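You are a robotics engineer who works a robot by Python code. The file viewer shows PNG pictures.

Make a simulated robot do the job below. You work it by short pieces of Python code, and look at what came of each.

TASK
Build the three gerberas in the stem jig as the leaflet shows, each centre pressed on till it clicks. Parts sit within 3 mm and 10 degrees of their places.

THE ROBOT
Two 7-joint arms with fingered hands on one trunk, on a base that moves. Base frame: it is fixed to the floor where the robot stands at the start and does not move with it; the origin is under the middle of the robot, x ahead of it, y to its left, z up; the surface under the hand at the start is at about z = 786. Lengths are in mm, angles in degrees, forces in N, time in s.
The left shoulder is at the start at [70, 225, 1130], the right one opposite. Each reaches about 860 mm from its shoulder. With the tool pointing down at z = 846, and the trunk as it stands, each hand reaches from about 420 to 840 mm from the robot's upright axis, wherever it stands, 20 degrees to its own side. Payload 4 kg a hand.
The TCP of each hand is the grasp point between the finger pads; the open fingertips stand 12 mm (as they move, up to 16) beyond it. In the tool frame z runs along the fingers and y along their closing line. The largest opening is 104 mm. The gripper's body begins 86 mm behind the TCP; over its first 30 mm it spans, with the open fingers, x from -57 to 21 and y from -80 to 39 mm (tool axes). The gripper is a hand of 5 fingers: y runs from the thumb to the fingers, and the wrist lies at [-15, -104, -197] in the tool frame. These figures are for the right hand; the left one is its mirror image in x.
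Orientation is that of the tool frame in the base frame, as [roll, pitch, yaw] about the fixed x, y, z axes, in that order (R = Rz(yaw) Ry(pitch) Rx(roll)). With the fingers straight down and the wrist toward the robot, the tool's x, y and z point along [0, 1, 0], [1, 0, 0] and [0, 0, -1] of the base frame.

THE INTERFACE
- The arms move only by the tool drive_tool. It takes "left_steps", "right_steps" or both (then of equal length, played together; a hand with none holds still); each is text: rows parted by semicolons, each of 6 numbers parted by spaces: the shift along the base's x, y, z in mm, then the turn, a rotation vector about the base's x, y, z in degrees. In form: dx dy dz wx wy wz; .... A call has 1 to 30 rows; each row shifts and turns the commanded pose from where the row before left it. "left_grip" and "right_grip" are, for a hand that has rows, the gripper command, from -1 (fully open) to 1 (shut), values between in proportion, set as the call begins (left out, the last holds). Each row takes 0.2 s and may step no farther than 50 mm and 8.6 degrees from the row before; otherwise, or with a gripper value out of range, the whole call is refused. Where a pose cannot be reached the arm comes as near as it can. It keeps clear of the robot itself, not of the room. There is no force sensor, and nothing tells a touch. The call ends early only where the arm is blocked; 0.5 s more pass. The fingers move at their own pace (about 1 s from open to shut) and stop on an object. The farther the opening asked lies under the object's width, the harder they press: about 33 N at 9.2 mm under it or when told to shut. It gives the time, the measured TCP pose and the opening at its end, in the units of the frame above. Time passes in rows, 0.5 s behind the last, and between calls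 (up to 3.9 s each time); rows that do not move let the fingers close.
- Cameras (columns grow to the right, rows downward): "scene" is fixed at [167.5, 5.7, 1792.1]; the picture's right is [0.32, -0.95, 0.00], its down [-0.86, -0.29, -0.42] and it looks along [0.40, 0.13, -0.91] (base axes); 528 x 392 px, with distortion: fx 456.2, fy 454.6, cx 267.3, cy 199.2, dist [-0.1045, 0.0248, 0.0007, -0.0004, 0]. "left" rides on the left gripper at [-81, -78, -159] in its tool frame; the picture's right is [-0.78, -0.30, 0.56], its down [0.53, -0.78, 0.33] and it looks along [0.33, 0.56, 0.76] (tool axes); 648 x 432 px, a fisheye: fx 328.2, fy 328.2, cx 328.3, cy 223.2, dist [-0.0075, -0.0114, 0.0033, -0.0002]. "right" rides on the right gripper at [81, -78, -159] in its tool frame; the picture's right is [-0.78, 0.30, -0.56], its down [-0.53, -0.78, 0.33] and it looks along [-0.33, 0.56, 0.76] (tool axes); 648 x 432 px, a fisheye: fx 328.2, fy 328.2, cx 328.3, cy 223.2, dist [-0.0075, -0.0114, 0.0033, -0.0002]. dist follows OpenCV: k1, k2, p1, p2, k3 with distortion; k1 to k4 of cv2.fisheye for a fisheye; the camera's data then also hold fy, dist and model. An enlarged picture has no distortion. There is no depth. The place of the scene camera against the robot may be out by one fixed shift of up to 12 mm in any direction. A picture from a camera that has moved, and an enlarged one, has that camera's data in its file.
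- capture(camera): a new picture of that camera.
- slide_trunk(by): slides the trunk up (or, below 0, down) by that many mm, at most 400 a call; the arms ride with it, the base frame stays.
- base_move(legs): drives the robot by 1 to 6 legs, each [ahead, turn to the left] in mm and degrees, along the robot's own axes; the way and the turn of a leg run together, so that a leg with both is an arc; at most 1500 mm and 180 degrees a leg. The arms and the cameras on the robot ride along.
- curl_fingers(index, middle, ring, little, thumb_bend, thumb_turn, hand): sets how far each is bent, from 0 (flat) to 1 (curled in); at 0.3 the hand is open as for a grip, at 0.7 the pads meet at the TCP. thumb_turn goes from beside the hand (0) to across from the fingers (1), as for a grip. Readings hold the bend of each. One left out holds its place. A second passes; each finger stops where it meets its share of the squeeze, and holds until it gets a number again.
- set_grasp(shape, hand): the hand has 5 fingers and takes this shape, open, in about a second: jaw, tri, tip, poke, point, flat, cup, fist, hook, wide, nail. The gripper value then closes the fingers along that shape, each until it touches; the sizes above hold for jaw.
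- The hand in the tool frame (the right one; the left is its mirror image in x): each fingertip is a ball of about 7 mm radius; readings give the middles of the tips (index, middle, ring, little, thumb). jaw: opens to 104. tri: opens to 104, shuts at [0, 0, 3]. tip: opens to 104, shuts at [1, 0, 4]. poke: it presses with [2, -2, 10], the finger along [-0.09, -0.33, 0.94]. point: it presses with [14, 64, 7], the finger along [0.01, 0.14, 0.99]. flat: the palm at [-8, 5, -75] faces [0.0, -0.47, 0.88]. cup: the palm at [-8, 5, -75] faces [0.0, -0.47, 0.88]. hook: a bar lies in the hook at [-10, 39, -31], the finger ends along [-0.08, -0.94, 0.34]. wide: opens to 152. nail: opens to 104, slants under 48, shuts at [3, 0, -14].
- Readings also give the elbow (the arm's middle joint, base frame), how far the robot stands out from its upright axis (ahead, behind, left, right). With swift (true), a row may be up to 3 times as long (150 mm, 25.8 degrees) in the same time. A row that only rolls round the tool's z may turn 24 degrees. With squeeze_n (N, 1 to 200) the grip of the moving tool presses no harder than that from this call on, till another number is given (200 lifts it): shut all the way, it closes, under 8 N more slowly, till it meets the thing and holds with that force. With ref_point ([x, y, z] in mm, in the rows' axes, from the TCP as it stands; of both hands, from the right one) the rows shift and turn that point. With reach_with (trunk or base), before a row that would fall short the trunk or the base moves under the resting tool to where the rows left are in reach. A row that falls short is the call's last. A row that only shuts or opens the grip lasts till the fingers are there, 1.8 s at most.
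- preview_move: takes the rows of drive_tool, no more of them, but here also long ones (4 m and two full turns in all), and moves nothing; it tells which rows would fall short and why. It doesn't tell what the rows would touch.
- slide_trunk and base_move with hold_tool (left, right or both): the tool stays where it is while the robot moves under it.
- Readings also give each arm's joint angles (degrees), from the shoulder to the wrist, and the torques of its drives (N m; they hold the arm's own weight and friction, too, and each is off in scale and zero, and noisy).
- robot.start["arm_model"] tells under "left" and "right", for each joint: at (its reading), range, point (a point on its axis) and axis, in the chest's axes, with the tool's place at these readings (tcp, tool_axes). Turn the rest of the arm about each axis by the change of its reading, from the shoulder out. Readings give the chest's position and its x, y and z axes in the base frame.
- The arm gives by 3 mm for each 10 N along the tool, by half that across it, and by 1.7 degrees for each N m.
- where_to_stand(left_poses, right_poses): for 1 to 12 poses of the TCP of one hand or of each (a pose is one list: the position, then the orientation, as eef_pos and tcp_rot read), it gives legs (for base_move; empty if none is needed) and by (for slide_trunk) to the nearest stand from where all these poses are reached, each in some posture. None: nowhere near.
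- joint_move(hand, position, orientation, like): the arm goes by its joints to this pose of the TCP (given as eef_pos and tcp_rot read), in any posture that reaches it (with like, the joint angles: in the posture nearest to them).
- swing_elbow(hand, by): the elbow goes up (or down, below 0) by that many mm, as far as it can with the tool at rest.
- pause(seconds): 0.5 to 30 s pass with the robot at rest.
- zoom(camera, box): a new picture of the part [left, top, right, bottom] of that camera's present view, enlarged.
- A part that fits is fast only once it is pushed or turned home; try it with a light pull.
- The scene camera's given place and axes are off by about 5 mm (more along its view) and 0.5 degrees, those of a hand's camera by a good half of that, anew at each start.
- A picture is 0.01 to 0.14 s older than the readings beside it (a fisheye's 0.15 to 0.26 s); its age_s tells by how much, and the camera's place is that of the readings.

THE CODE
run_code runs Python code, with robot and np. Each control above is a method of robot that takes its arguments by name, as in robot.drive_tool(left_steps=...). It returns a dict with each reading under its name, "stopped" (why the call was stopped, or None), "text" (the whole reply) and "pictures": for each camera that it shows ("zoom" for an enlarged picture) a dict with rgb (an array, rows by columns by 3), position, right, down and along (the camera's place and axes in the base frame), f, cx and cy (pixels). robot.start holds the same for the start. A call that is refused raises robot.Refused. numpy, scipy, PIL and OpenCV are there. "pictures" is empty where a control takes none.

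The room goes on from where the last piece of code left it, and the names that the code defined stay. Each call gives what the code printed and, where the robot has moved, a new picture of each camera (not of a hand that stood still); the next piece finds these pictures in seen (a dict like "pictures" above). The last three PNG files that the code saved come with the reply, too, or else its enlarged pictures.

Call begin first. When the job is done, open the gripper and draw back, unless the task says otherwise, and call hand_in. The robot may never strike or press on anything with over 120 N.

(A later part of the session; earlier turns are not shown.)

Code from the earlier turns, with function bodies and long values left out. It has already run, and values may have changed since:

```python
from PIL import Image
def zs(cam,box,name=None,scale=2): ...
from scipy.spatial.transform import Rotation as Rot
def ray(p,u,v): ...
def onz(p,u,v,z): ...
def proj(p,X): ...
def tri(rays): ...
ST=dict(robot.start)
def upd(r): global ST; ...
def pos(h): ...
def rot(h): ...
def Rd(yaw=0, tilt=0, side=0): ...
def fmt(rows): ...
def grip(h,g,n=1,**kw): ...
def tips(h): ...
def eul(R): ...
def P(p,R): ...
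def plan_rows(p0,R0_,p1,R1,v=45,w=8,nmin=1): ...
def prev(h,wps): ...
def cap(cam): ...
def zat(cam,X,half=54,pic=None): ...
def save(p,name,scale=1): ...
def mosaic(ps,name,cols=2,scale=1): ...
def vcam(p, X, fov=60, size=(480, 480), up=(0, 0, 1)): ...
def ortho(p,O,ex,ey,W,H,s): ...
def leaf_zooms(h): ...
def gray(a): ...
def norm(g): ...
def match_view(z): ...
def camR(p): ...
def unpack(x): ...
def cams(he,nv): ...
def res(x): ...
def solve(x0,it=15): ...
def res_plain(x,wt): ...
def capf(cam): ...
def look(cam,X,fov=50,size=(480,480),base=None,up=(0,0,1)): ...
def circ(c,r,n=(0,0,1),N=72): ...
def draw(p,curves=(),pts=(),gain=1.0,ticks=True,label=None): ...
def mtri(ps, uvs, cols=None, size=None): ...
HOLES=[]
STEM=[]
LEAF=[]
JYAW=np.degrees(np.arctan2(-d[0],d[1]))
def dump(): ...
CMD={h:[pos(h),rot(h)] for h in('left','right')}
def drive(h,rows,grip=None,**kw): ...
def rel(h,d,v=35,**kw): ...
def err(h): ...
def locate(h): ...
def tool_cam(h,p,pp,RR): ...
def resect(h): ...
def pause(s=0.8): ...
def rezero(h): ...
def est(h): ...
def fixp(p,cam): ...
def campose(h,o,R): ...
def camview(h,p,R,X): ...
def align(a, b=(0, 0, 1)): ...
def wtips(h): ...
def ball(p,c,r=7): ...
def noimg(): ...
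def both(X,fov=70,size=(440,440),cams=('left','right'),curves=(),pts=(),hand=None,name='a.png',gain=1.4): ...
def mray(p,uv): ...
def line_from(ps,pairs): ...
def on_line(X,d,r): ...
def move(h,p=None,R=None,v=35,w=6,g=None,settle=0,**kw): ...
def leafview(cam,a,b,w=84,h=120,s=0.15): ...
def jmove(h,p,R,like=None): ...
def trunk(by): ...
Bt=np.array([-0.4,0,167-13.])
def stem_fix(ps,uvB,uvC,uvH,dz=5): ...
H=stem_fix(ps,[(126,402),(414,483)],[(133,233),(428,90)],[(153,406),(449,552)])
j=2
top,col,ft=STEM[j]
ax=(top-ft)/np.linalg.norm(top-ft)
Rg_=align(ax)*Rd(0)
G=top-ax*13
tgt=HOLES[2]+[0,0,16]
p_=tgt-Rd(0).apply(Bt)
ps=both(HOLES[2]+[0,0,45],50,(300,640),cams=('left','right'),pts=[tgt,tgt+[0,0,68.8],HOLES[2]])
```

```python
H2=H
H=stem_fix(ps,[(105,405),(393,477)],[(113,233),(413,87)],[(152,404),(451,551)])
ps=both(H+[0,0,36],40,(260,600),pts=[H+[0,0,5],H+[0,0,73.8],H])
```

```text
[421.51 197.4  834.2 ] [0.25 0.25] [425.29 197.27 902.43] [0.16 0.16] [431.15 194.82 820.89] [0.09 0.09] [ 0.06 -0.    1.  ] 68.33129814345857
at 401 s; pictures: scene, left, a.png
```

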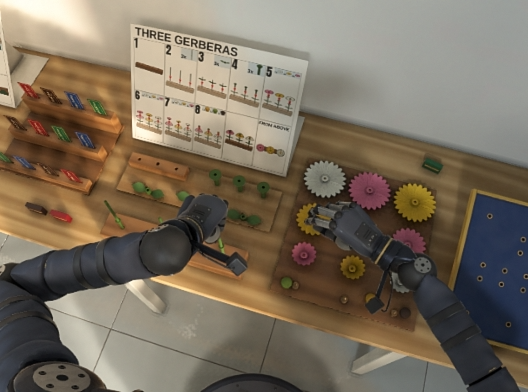

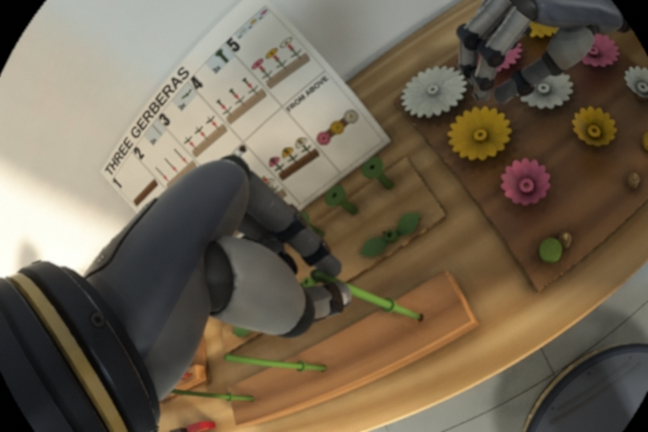

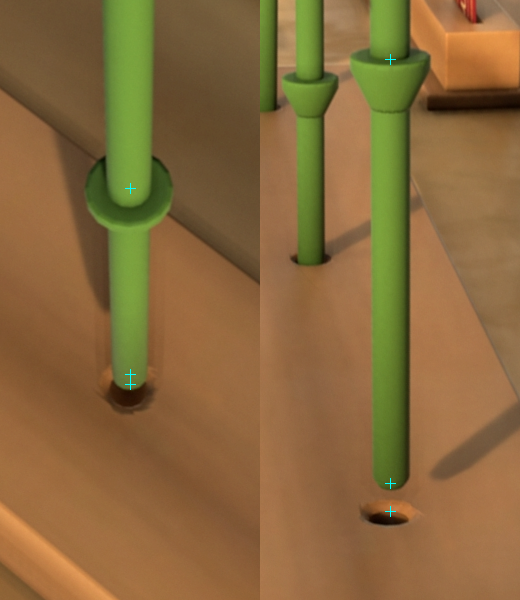

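```python
H3=H
rel('left',(0,0,-34),v=3);rel('left',(0,0,-2.5),v=1.5);pause(0.5);grip('left',0.55);pause();rel('left',(0,0,22),v=6);rel('left',(0,0,40));pause()
HT=[np.array([421.0,444.6,820.5]),np.array([426.0,319.6,820.5]),np.array([431.0,194.8,820.5])]
move('left',(450,330,1030),Rd(-10));pause()
ps=[look(c,H+[0,0,70],50,(200,600)) for H in HT for c in('left','right')]
mosaic([draw(p,pts=[p['X']+[0,0,k] for k in(-70,-31,67.5)],gain=1.4) for p in ps],'a.png',6)
```

```text
at 412 s; pictures: scene, left, a.png
```

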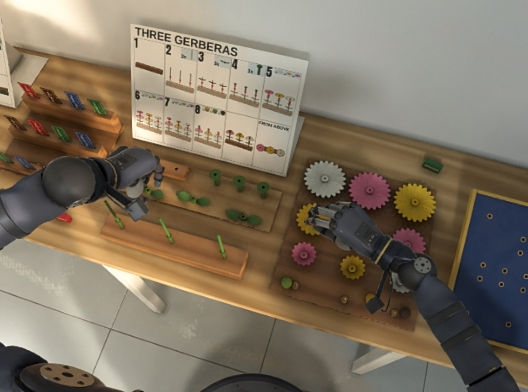

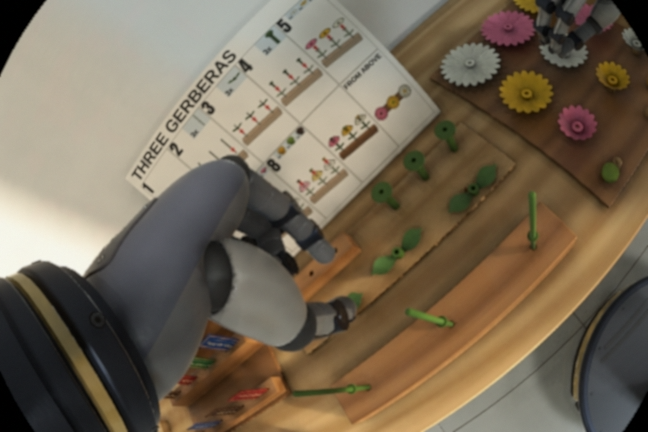

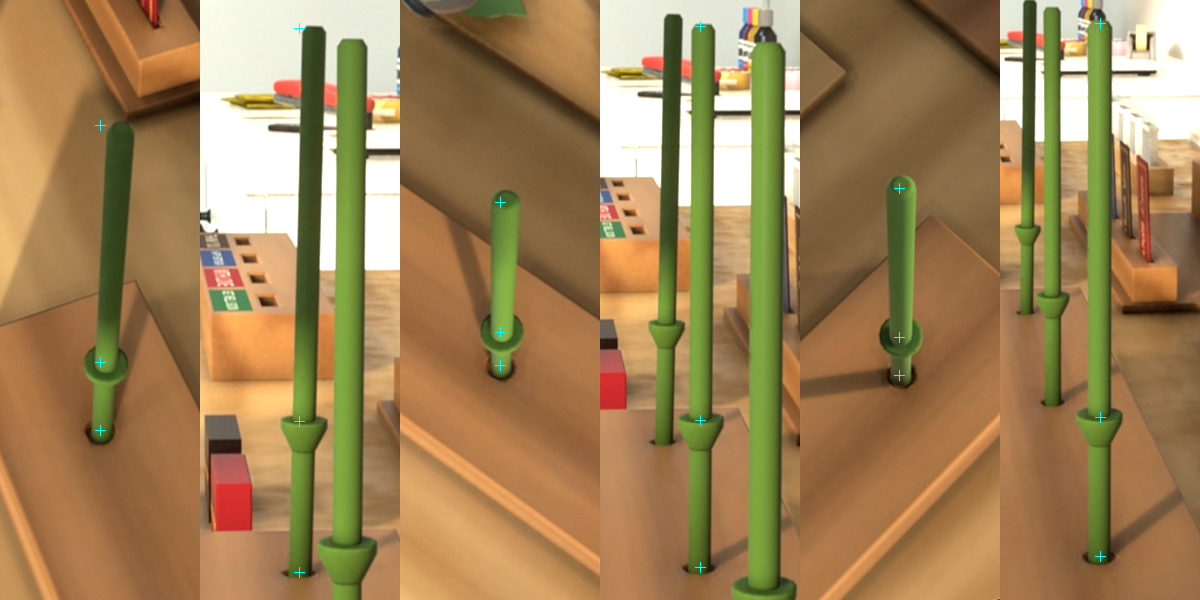

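```python
move('right',*campose('right',(500,-80,985),Rd(88,50)))
top=np.array([424.7,442.2,957.5]);G=top-[0,0,13]
move('left',G+[0,0,55],Rd(-10),g=0.5);pause()
move('left',G,Rd(-10),v=10);pause()
grip('left',0.94,squeeze_n=5);pause(1.5);print(ST['left_opening'],tips('left')[[0,4]])
rel('left',(0,0,4),v=2);rel('left',(-3.7,2.4,0),v=2);pause()
ps=both(HT[0]+[0,0,70],50,(220,640),pts=[HT[0]+[0,0,43],HT[0]+[0,0,141.5],HT[0]])
```

```text
5.8 [[ -1.1   7.    2.8]
 [ -0.4 -10.4   3.2]]
at 424 s; pictures: scene, right, left, a.png
```

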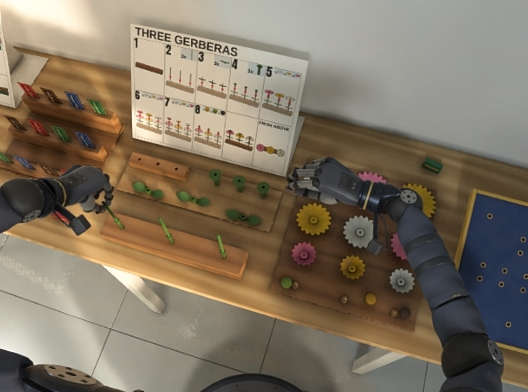

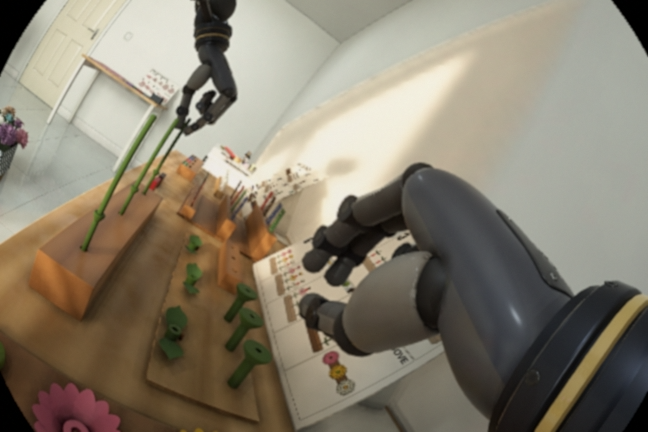

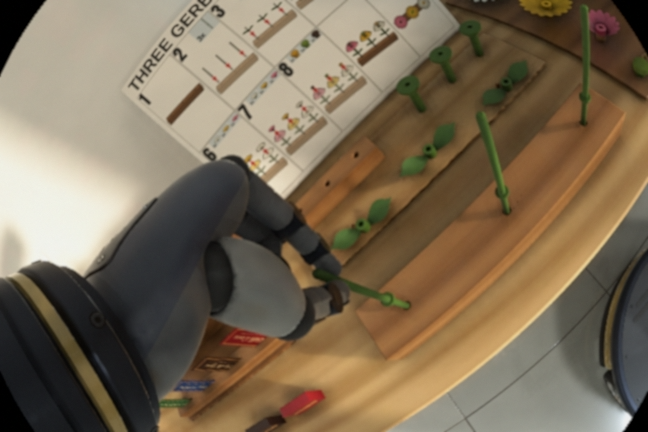

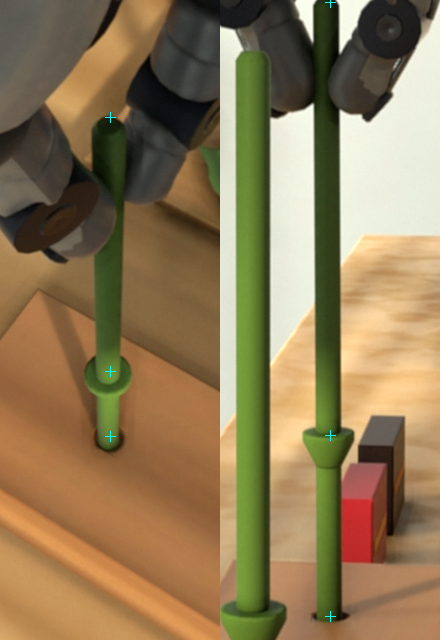

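```python
rel('left',(0.8,0,-4),v=2);rel('left',(0,0,-2.5),v=1.5);pause(0.5);grip('left',0.55);pause();rel('left',(0,0,22),v=6);rel('left',(0,0,40));pause()
ps=both(HT[0]+[0,0,70],50,(220,640),pts=[HT[0]+[0,0,39],HT[0]+[0,0,137.5],HT[0]],name=None)
ims=[draw(p,pts=[HT[0]+[0,0,39],HT[0]+[0,0,137.5],HT[0]],gain=1.4) for p in ps]
def handview(h,cam,size=(520,640),fov=150):
    p,R=est(h);q=look(cam,p+[0,0,55],fov,size)
    return q,p,R
move('left',(510,400,1010),Rd(0),g=0.46);move('left',(510,400,950),Rd(0));pause()
q,p,R=handview('left','right')
ims.append(draw(q,pts=[p+R.apply([0,y,z]) for y in(-40,-20,0,20,40,60) for z in(0,-20,-40,-60,-80)]))
move('left',(510,400,950),Rd(-70));pause()
q,p,R=handview('left','right',(400,640),115)
ims.append(draw(q,pts=[p+R.apply([x,0,z]) for x in(-20,0,20,40,60) for z in(0,-20,-40,-60,-80)]))
move('left',(510,400,950),Rd(0));pause()
Image.fromarray(np.hstack(ims)).save('a.png')
```

```text
at 443 s; pictures: scene, left, a.png
```

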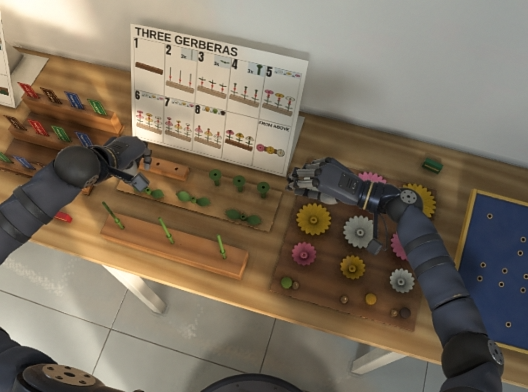

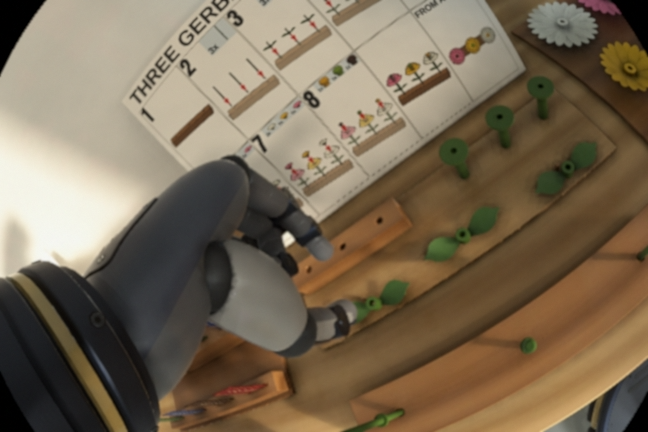

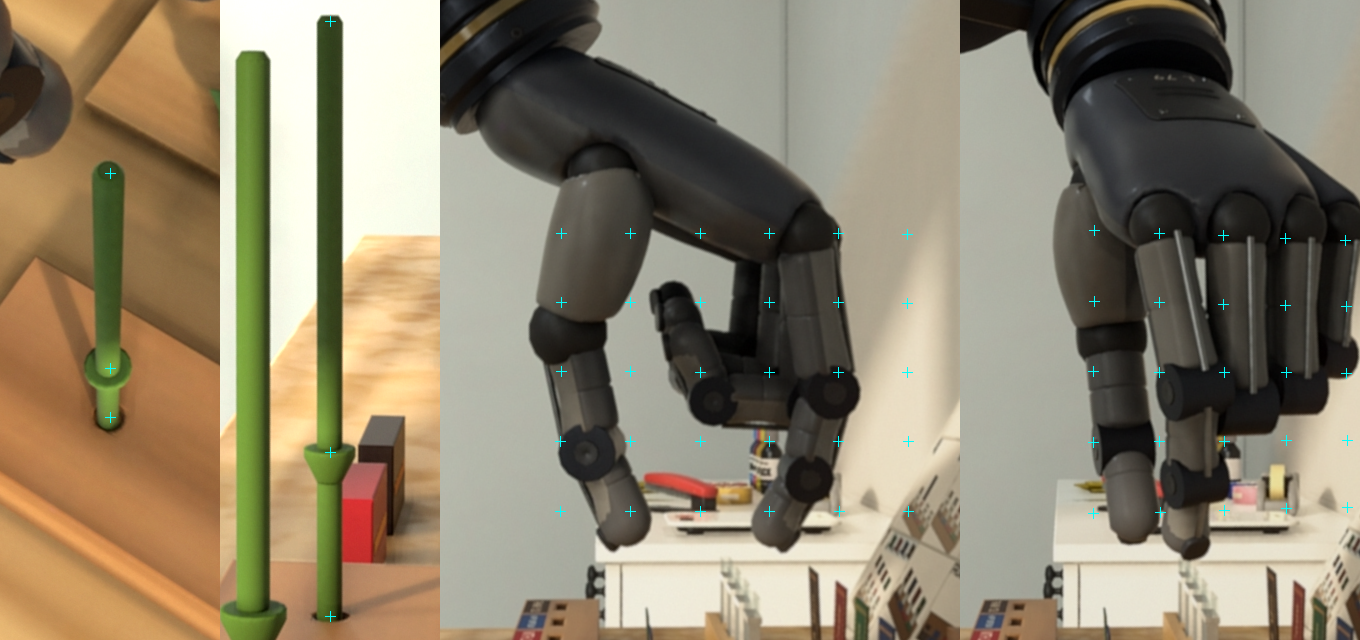

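```python
PIN={'left':np.array([-0.5,-0.7,3.3]),'right':np.array([0.5,-0.7,3.3])}
def tcp_for(h,ballpt,R): return np.array(ballpt,float)-R.apply(PIN[h])
rezero('left');rezero('right')
hubp=LEAF[0][0];Rl=Rd(-4,0,-10);G=tcp_for('left',[hubp[0],hubp[1],795.5],Rl)
move('left',G+[0,0,120],Rl,g=0.5);move('left',G+[0,0,22],Rl,v=20);pause()
ps=both(hubp+[0,0,8],60,(420,380),hand='left',curves=[circ(hubp,6.75)],name=None)
ims=[draw(p,[circ(hubp,6.75)]+[ball(p,c) for c in wtips('left')[[0,4]]],gain=1.4) for p in ps]
move('left',G,Rl,v=5);pause()
ps=both(hubp+[0,0,8],60,(420,380),name=None)
ims+=[draw(p,[circ(hubp,6.75)]+[ball(p,c) for c in wtips('left')[[0,4]]],gain=1.4) for p in ps]
mosaic(ims,'a.png');print(err('left'),ST['left_joint angles'])
```

```text
rezero left 27 [-0.08 -0.13 -0.42 -0.06 -0.01  0.01] [0.82 0.62 0.9  0.1  0.1  0.11]
rezero right 4 [ 1.3   0.27  0.46  0.1  -0.16  0.03] [1.03 0.66 0.43 0.08 0.12 0.08]
[ 0.31  0.39 -1.06 -0.11 -0.09 -0.18] [13.9, 55.6, -21.8, 78.5, 71.6, -42.9, -5.4]
at 449 s; pictures: scene, left, a.png
```

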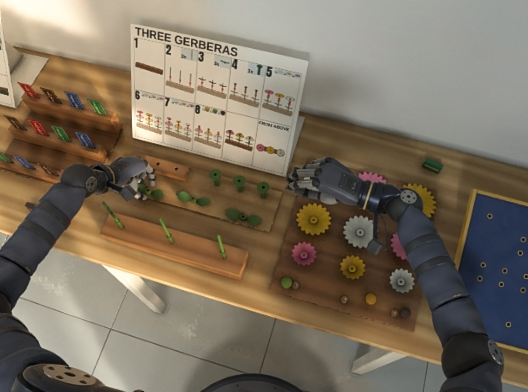

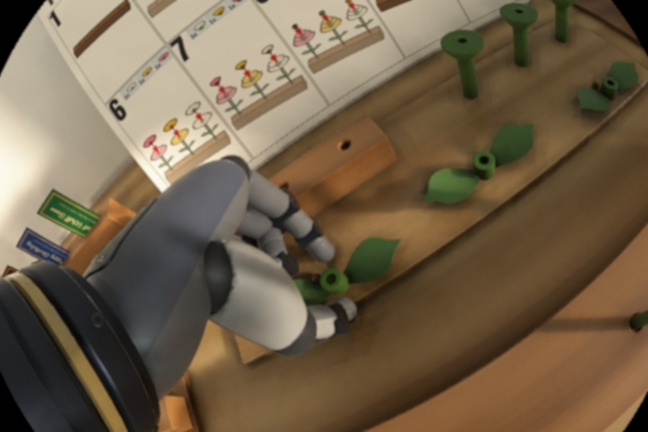

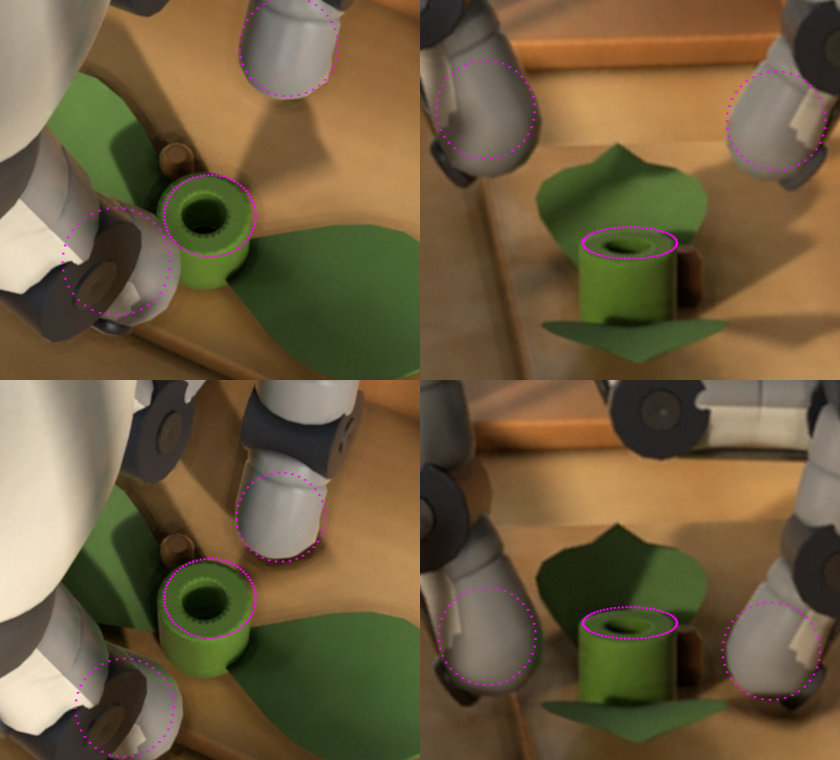

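```python
rel('left',(-0.4,0,-1.2),v=2)
grip('left',0.85,squeeze_n=6);pause(1.5);print(ST['left_opening'],tips('left')[[0,4]])
Pt=CMD['left'][1].inv().apply(hubp-CMD['left'][0]);print(Pt)
rel('left',(0,0,24),v=6);pause()
def held(h,Pt): p,R=est(h);return p+R.apply(Pt)
X=held('left',Pt);ps=both(X,60,(420,380),curves=[circ(X,6.75)],pts=[X])
```

```text
12.9 [[ -1.3  10.3   3.1]
 [ -1.2 -15.1   2.4]]
[-1.26 -0.3  -1.19]
at 455 s; pictures: scene, left, a.png
```

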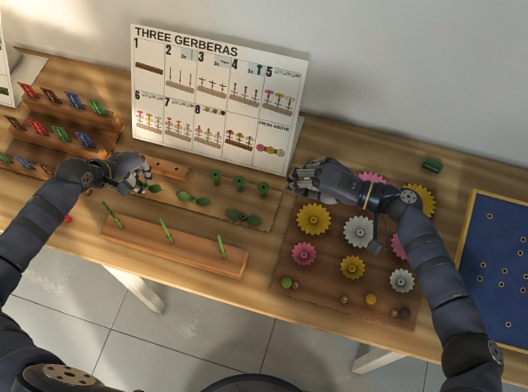

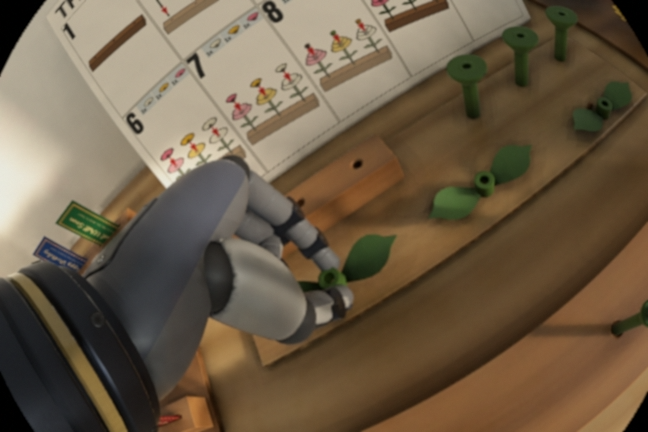

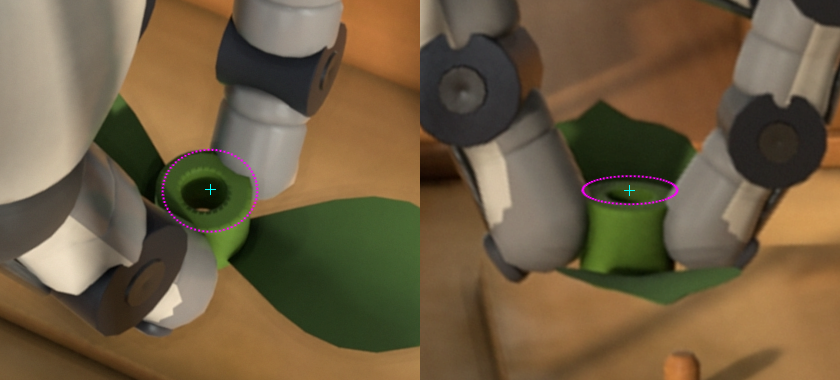

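```python
TOP=[H+[0,0,138] for H in HT]
Rj=Rd(-4+3.9,0,-10)
rel('left',(0,0,170),v=25)
move('left',TOP[0]+[0,0,26]-Rj.apply(Pt),Rj,v=20);pause()
X=held('left',Pt)
ps=both(X-[0,0,10],110,(560,440),pts=[X,TOP[0]],name=None)
ps2=both(X-[0,0,14],44,(560,440),pts=[X,TOP[0]],name=None)
mosaic([draw(p,pts=[X,TOP[0]],gain=1.3) for p in ps+ps2],'a.png')
```

```text
at 459 s; pictures: scene, left, a.png
```

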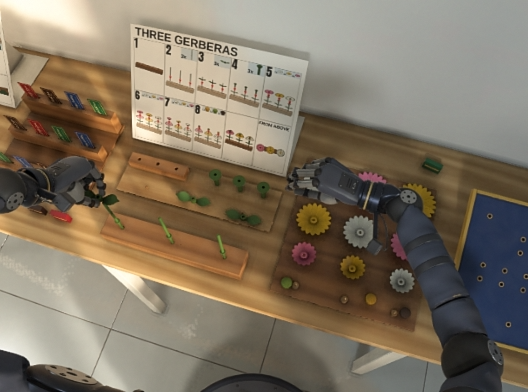

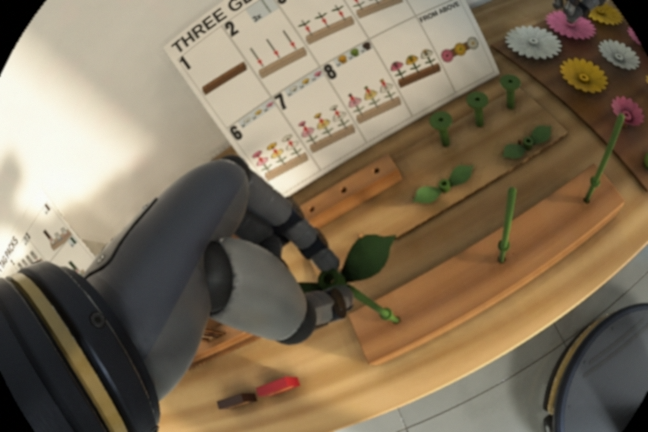

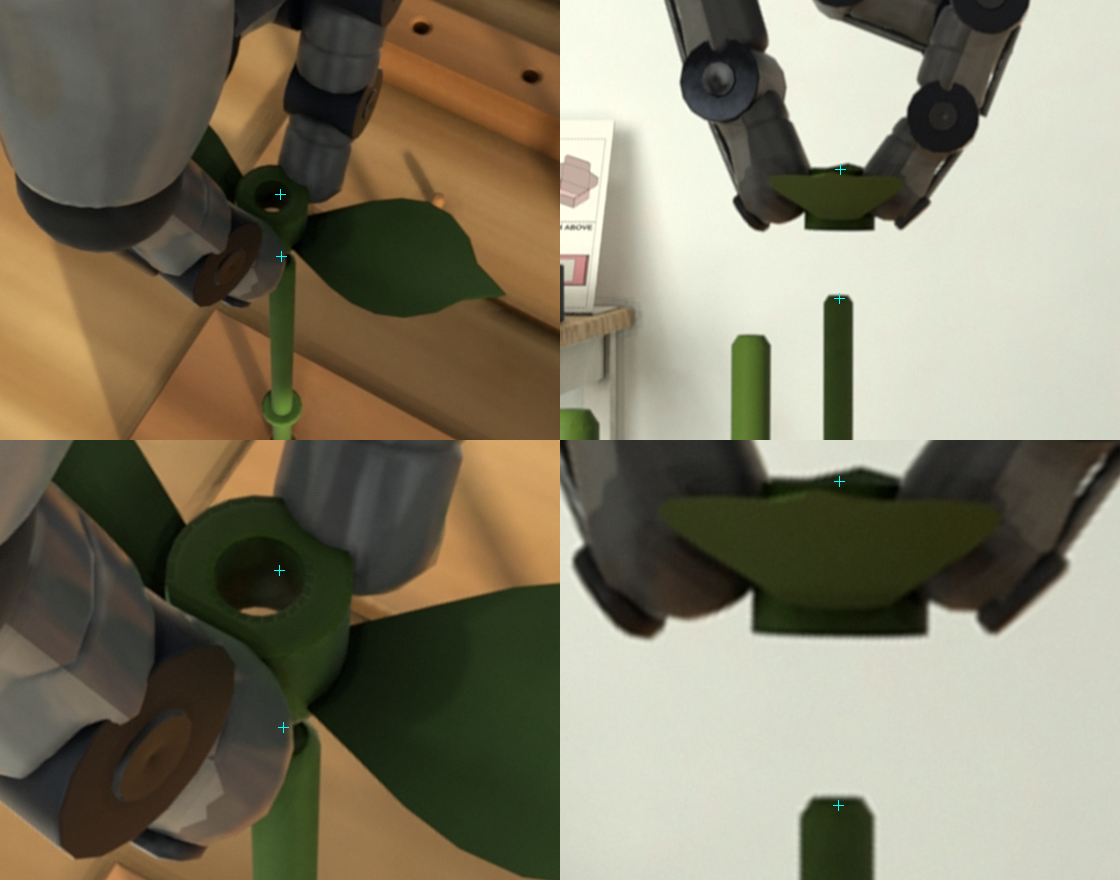

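```python
A,e=mtri(ps2,[(260,576),(838,480)]);T,e2=mtri(ps2,[(287,730),(838,798)]);print(A,e,T,e2)
tipR_,e=mtri(ps,[(505,292),(830,173)]);print(tipR_,e,'yaw',np.degrees(np.arctan2(-(A-tipR_)[0],(A-tipR_)[1])))
d=T-A;rel('left',(d[0],d[1],d[2]+12+3),v=4);pause()
X=T+[0,0,15];ps2=both(X-[0,0,8],44,(480,400),pts=[X,T])
```

```text
[420.42 446.09 983.8 ] [0.42 0.42] [420.95 444.1  958.98] [0.16 0.16]
[426.07 400.27 983.12] [0.09 0.09] yaw 7.038732203384184
at 461 s; pictures: scene, left, a.png
```

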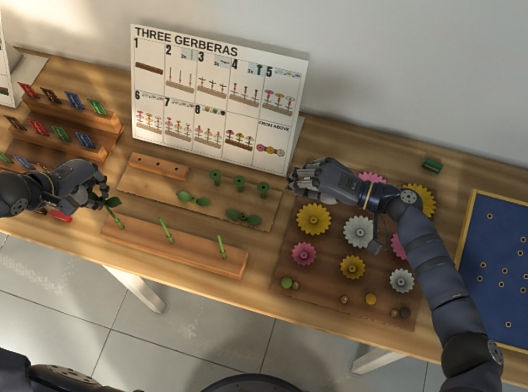

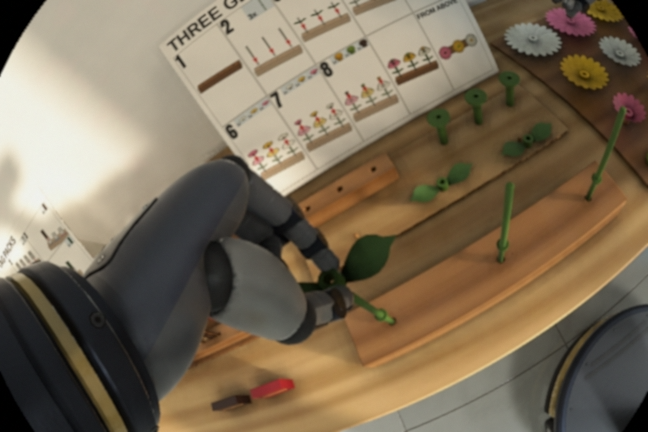

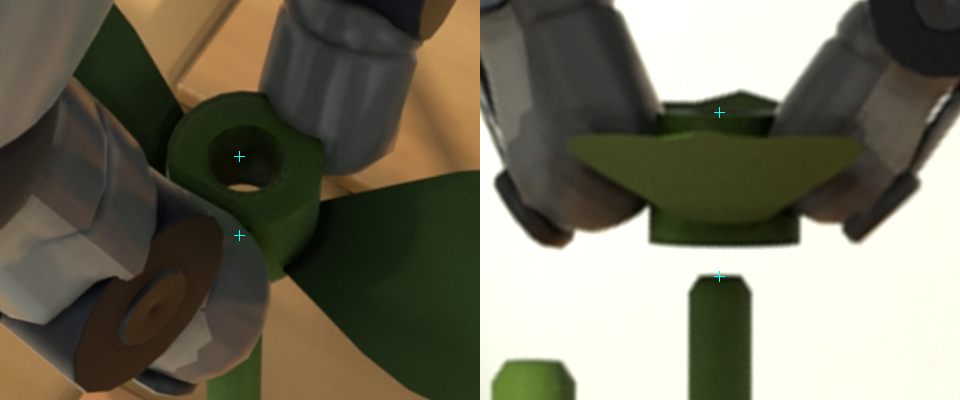

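```python
def turn_about(h,X,dR,shift=(0,0,0),**kw):
    p,R=CMD[h];return move(h,np.array(X)+dR.apply(p-X)+shift,dR*R,**kw)
turn_about('left',X,Rot.from_euler('z',-4.7,degrees=True),(-0.4,0.7,0),w=2)
rel('left',(0,0,-18),v=2);pause()
X=T+[0,0,-3];ps2=both(X-[0,0,3],44,(480,400),pts=[X,T])
```

```text
at 465 s; pictures: scene, left, a.png
```

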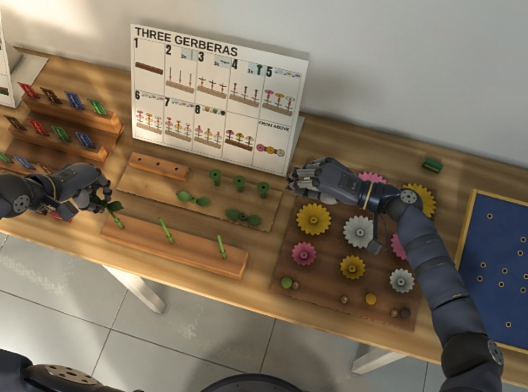

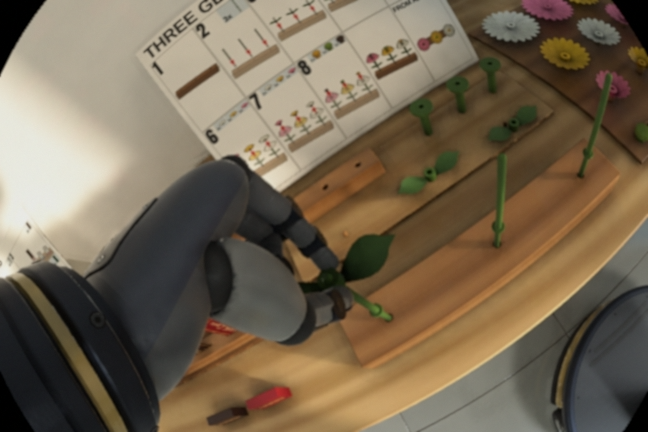

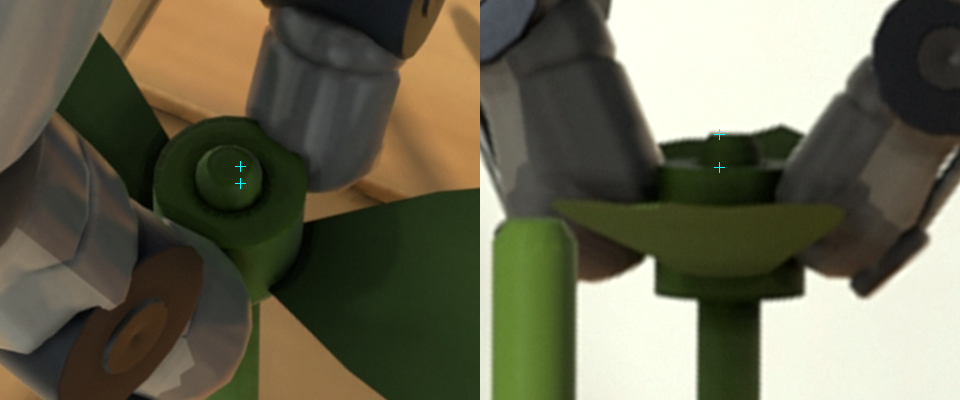

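```python
rel('left',(-0.9,-0.8,-10),v=3);rel('left',(0,0,-42),v=5);pause()
X=T+[0,0,-55];ps2=both(X+[0,0,10],100,(440,520),pts=[X,T])
```

```text
at 469 s; pictures: scene, left, a.png
```

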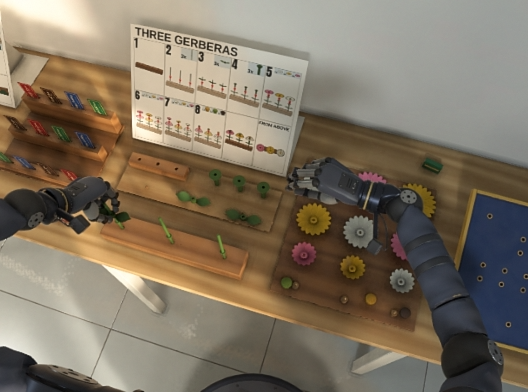

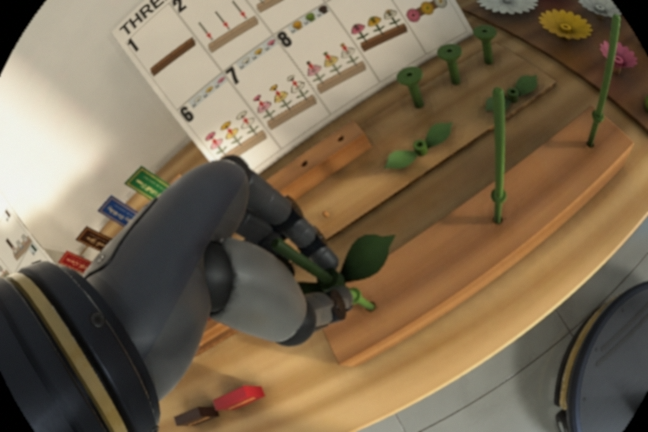

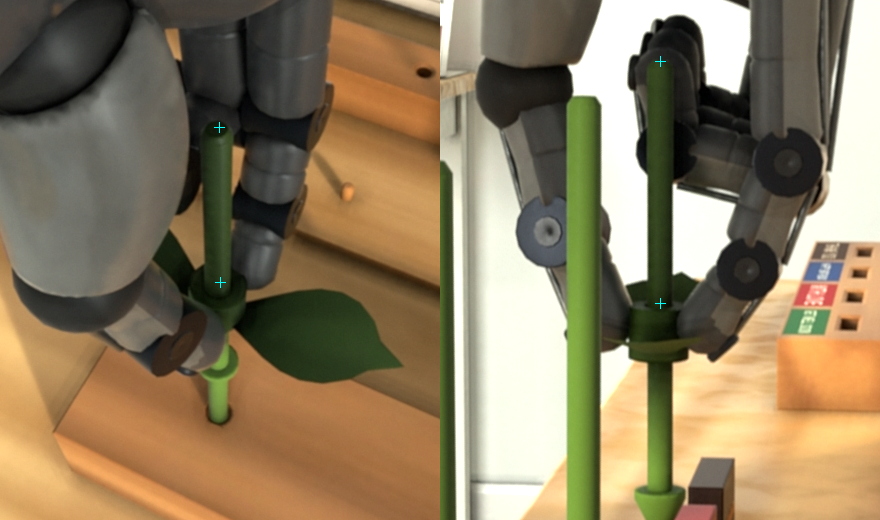

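```python
rel('left',(0,0,-13),v=4);grip('left',0.55);pause();rel('left',(0,-0.0,90),v=10);rel('left',(0,0,20));pause()
X=HT[0]+[0,0,51]
def leafcheck(j,cams=('left','scene')):
    X=HT[j]+[0,0,51];u=np.array([-np.sin(np.radians(JYAW)),np.cos(np.radians(JYAW)),0])
    ps=[look(c,X,120,(400,400)) for c in cams]
    cs=[np.array([X+Rot.from_euler('z',a,degrees=True).apply(u*s*46.4) for a in(-10,-5,5,10)]) for s in(1,-1)]
    return ps,[draw(p,cs,[X,X+u*46.4,X-u*46.4,TOP[j]],1.3) for p in ps]
ps,ims=leafcheck(0,('left','right','scene'));mosaic(ims,'a.png',3)
```

```text
at 476 s; pictures: scene, left, a.png
```

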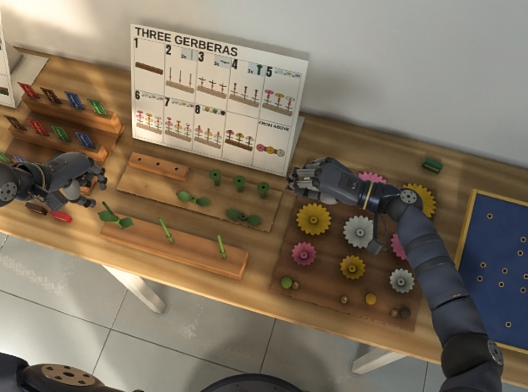

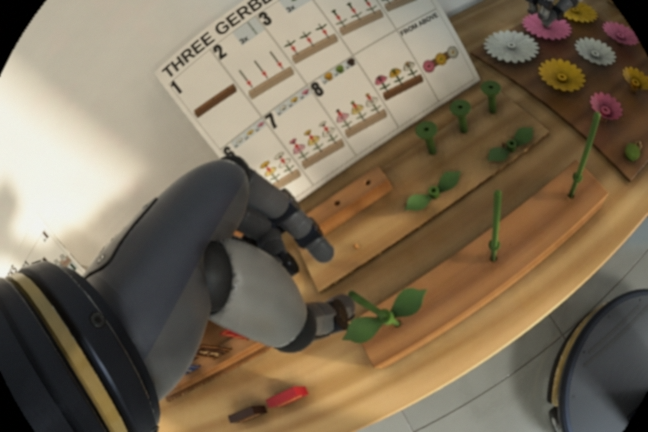

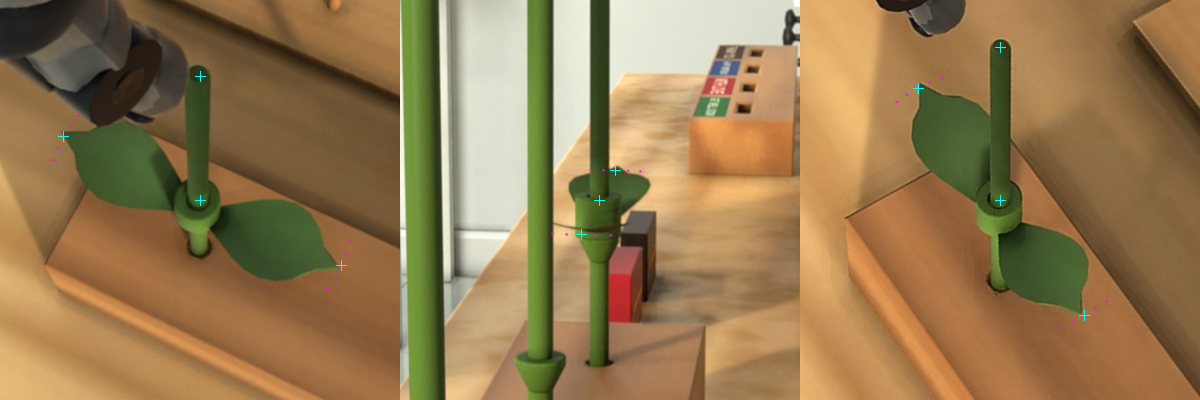

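```python
def pick_leaf(j,yaw):
    global Pt,hubp
    hubp=LEAF[j][0];Rl=Rd(yaw,0,-10);G=tcp_for('left',[hubp[0]-0.3,hubp[1],794.5],Rl)
    move('left',[G[0],G[1],1010],Rl,g=0.5);move('left',G+[0,0,22],Rl,v=25);pause(0.5)
    move('left',G,Rl,v=5);pause()
    ps=both(hubp+[0,0,5],50,(360,320),name=None)
    ims=[draw(p,[circ(hubp,6.75)],gain=1.4) for p in ps]
    grip('left',0.85,squeeze_n=6);pause(1.5);print(ST['left_opening'],tips('left')[[0,4]])
    Pt=CMD['left'][1].inv().apply(hubp-CMD['left'][0])
    rel('left',(0,0,24),v=4);pause(0.5)
    X=held('left',Pt);ps=both(X,50,(360,320),name=None)
    ims+=[draw(p,[circ(X,6.75)],gain=1.4) for p in ps];mosaic(ims,'b.png',4,0.8)
def hover_leaf(j,Rj):
    global ps,ps2,X
    p=CMD['left'][0];move('left',[p[0],p[1],1000],v=25)
    q=TOP[j]+[0,0,26]-Rj.apply(Pt);move('left',[q[0],q[1],1000],Rj,v=20);move('left',q,Rj,v=10);pause()
    X=held('left',Pt)
    ps=both(X-[0,0,10],110,(480,360),name=None);ps2=both(X-[0,0,14],44,(480,440),name=None)
    a=np.hstack([draw(p,pts=[X,TOP[j]],gain=1.3) for p in ps]);b=np.hstack([draw(p,pts=[X,TOP[j]],gain=1.3) for p in ps2])
    save(np.vstack([b,a]),'a.png')
pick_leaf(1,0);hover_leaf(1,Rd(-2,0,-10))
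```

```text
Traceback (most recent call last):
  File "code59", line 21, in <module>
    pick_leaf(1,0);hover_leaf(1,Rd(-2,0,-10))
    ~~~~~~~~~^^^^^
  File "code59", line 4, in pick_leaf
    move('left',[G[0],G[1],1010],Rl,g=0.5);move('left',G+[0,0,22],Rl,v=25);pause(0.5)
                                           ~~~~^^^^^^^^^^^^^^^^^^^^^^^^^^^
  File "code32", line 6, in move
    if not t.startswith('every row'): raise RuntimeError(t.split('\n')[0])
                                      ^^^^^^^^^^^^^^^^^^^^^^^^^^^^^^^^^^^^
RuntimeError: left hand would fall short: row 5 (row 5: joint 1, 7 at its end (1 is at the shoulder); short by 38.0 mm and 0.0 degrees; another posture of the arm reaches the last pose; with reach_with the robot looks for a place from which the rows are in reach)
at 478 s; pictures: scene, left
```

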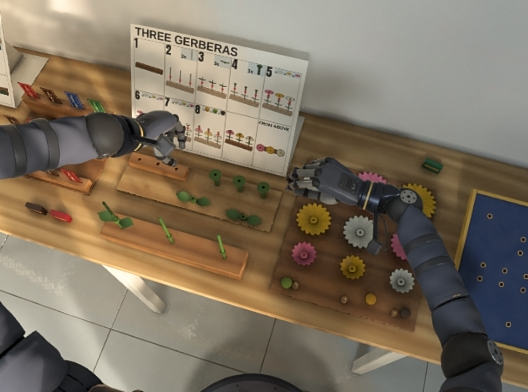

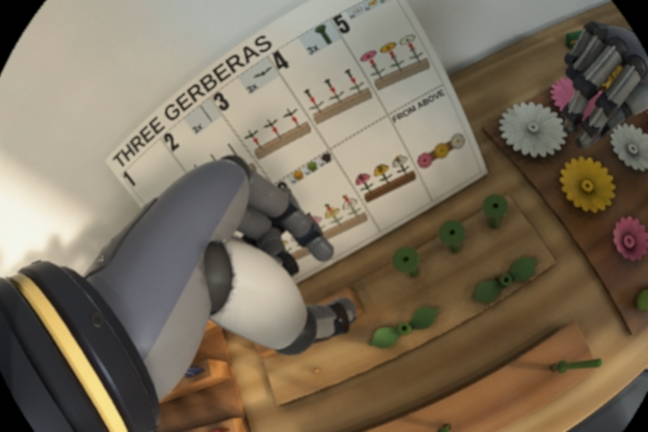

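```python
print(ST['left_joint angles'],ST['left_elbow'])
upd(robot.swing_elbow(hand='left',by=-200));pause()
print(ST['left_joint angles'],ST['left_elbow'],err('left'));noimg()
```

```text
[-43.3, 123.8, 19.6, 108.2, 77.2, -22.8, 59.0] [211.9, 494.7, 1368.1]
[-66.8, 109.5, 54.7, 108.3, 72.6, -40.8, 49.8] [188.9, 532.3, 1280.3] [-0.36  1.14 -0.2  -0.2   0.   -0.1 ]
at 480 s; pictures: scene, a.png
```

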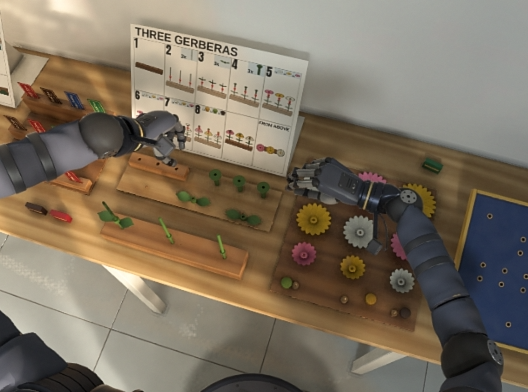

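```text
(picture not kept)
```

```python
GOODL=[45,58,-25,95,60,-80,15]
move('left',(551,380,1130),Rd(0,0,-10))
jmove('left',(551,330,1130),Rd(0,0,-10),like=GOODL)
pick_leaf(1,0);hover_leaf(1,Rd(-2,0,-10));print(ST['left_joint angles'])
```

```text
jmove err [ 0.   -0.1   0.3   0.1   0.2   0.07] [61.2, 65.7, -38.9, 106.5, 72.0, -80.8, 35.9] [207.7, 519.6, 1186.7]
11.1 [[ -1.3  12.3   4. ]
 [ -0.1 -13.3   2.9]]
[33.4, 92.4, -48.5, 131.5, 58.5, -44.5, 54.1]
at 502 s; pictures: scene, left, b.png, a.png
```

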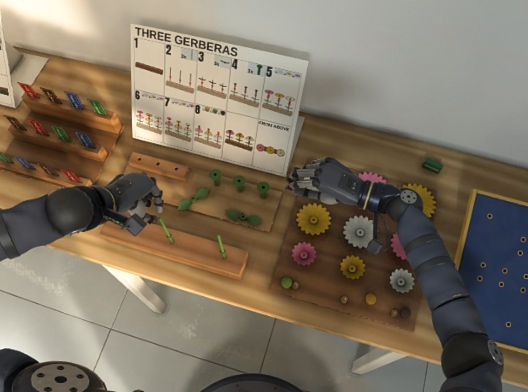

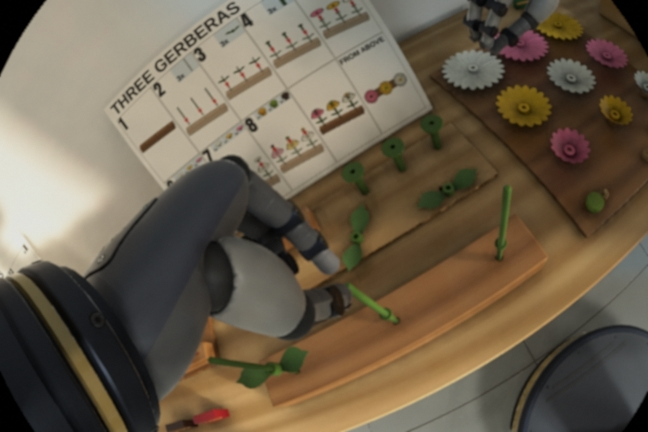

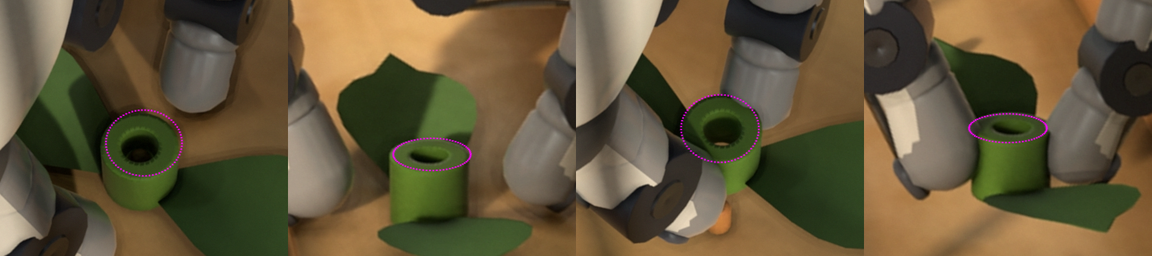

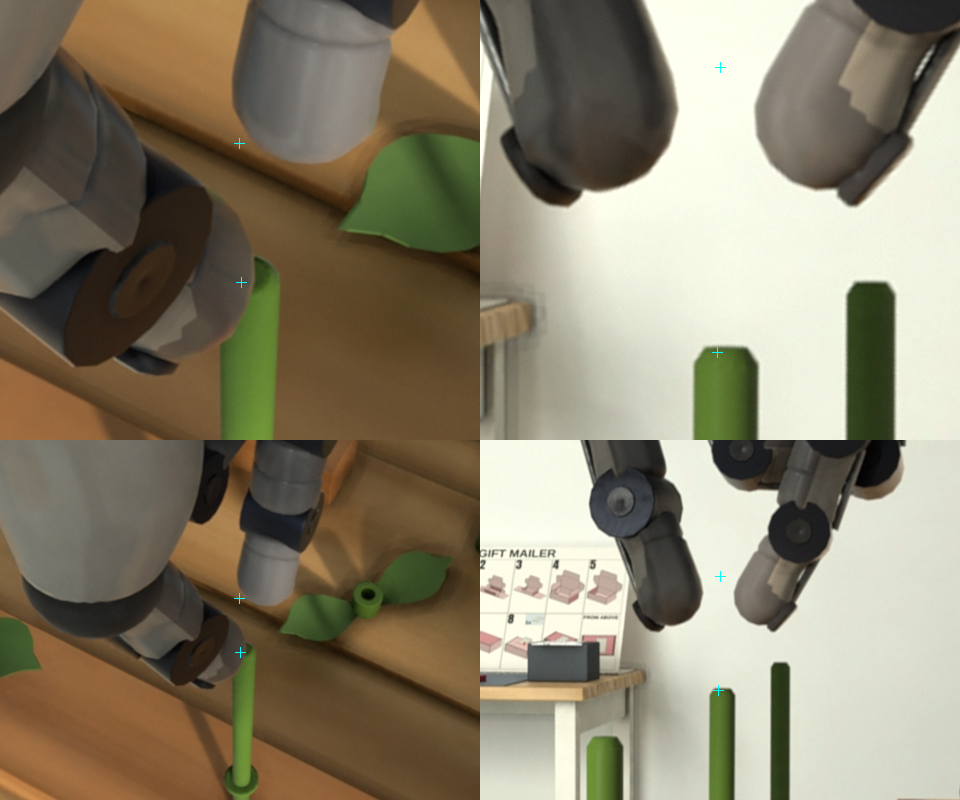

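```python
move('left',(500,370,1010),Rd(-20,0,0),g=0.5);move('left',(520,385,900),Rd(-30,0,0));pause()
ps=both((550,320,795),120,(440,400),cams=('left','right','scene'))
```

```text
at 506 s; pictures: scene, left, a.png
```

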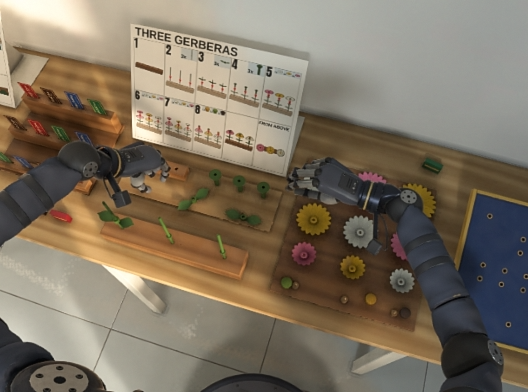

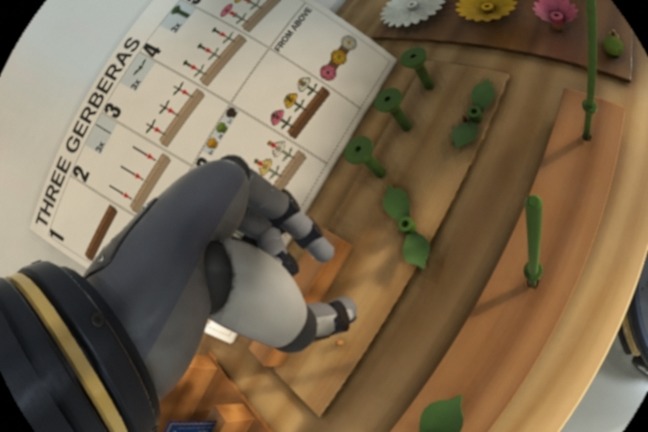

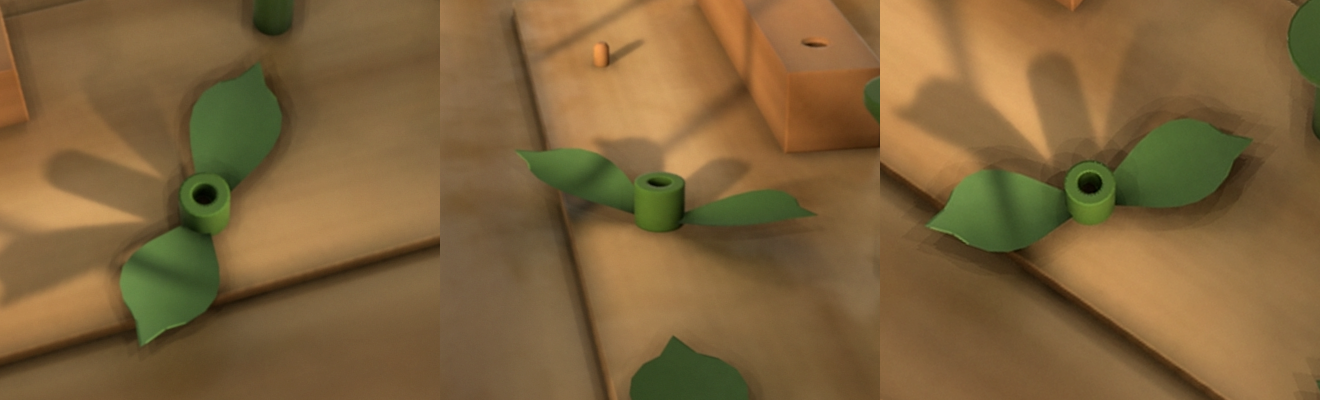

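```python
A,e=mtri(ps,[(205,193),(660,181),(1090,181)]);L_,e1=mtri(ps,[(141,346),(515,152),(926,228)]);R_,e2=mtri(ps,[(262,63),(818,214),(1252,139)])
d=L_-R_;yw=np.degrees(np.arctan2(-d[0],d[1]));print(A,e,L_,R_,yw)
LEAF[1][0]=(A+LEAF[1][0])/2;hubp=LEAF[1][0]
upd(robot.set_grasp(shape='tri',hand='left'));grip('left',0.5)
def tri_center(r): # centre of a round part of radius r in the three-finger grip, tool frame
    a=r+6.3;b=np.sqrt(a*a-8.7**2);return np.array([0.1,(a-b)/2-0.6,3.5])
Rl=Rd(yw);G=np.array([hubp[0],hubp[1],795.8])-Rl.apply(tri_center(6.75))
move('left',[G[0],G[1],900],Rl);move('left',G+[0,0,22],Rl,v=25);pause(0.5)
move('left',G,Rl,v=5);pause()
ps=both(hubp+[0,0,5],60,(440,380),hand='left',curves=[circ(hubp,6.75)]);print(ST['left_joint angles'])
```

```text
[550.85 324.02 798.9 ] [0.2  0.3  0.41] [512.24 349.91 798.22] [588.94 297.73 799.07] 55.77171812875003
[33.2, 39.7, -51.0, 91.5, 12.8, -89.7, 94.9]
at 516 s; pictures: scene, left, a.png
```

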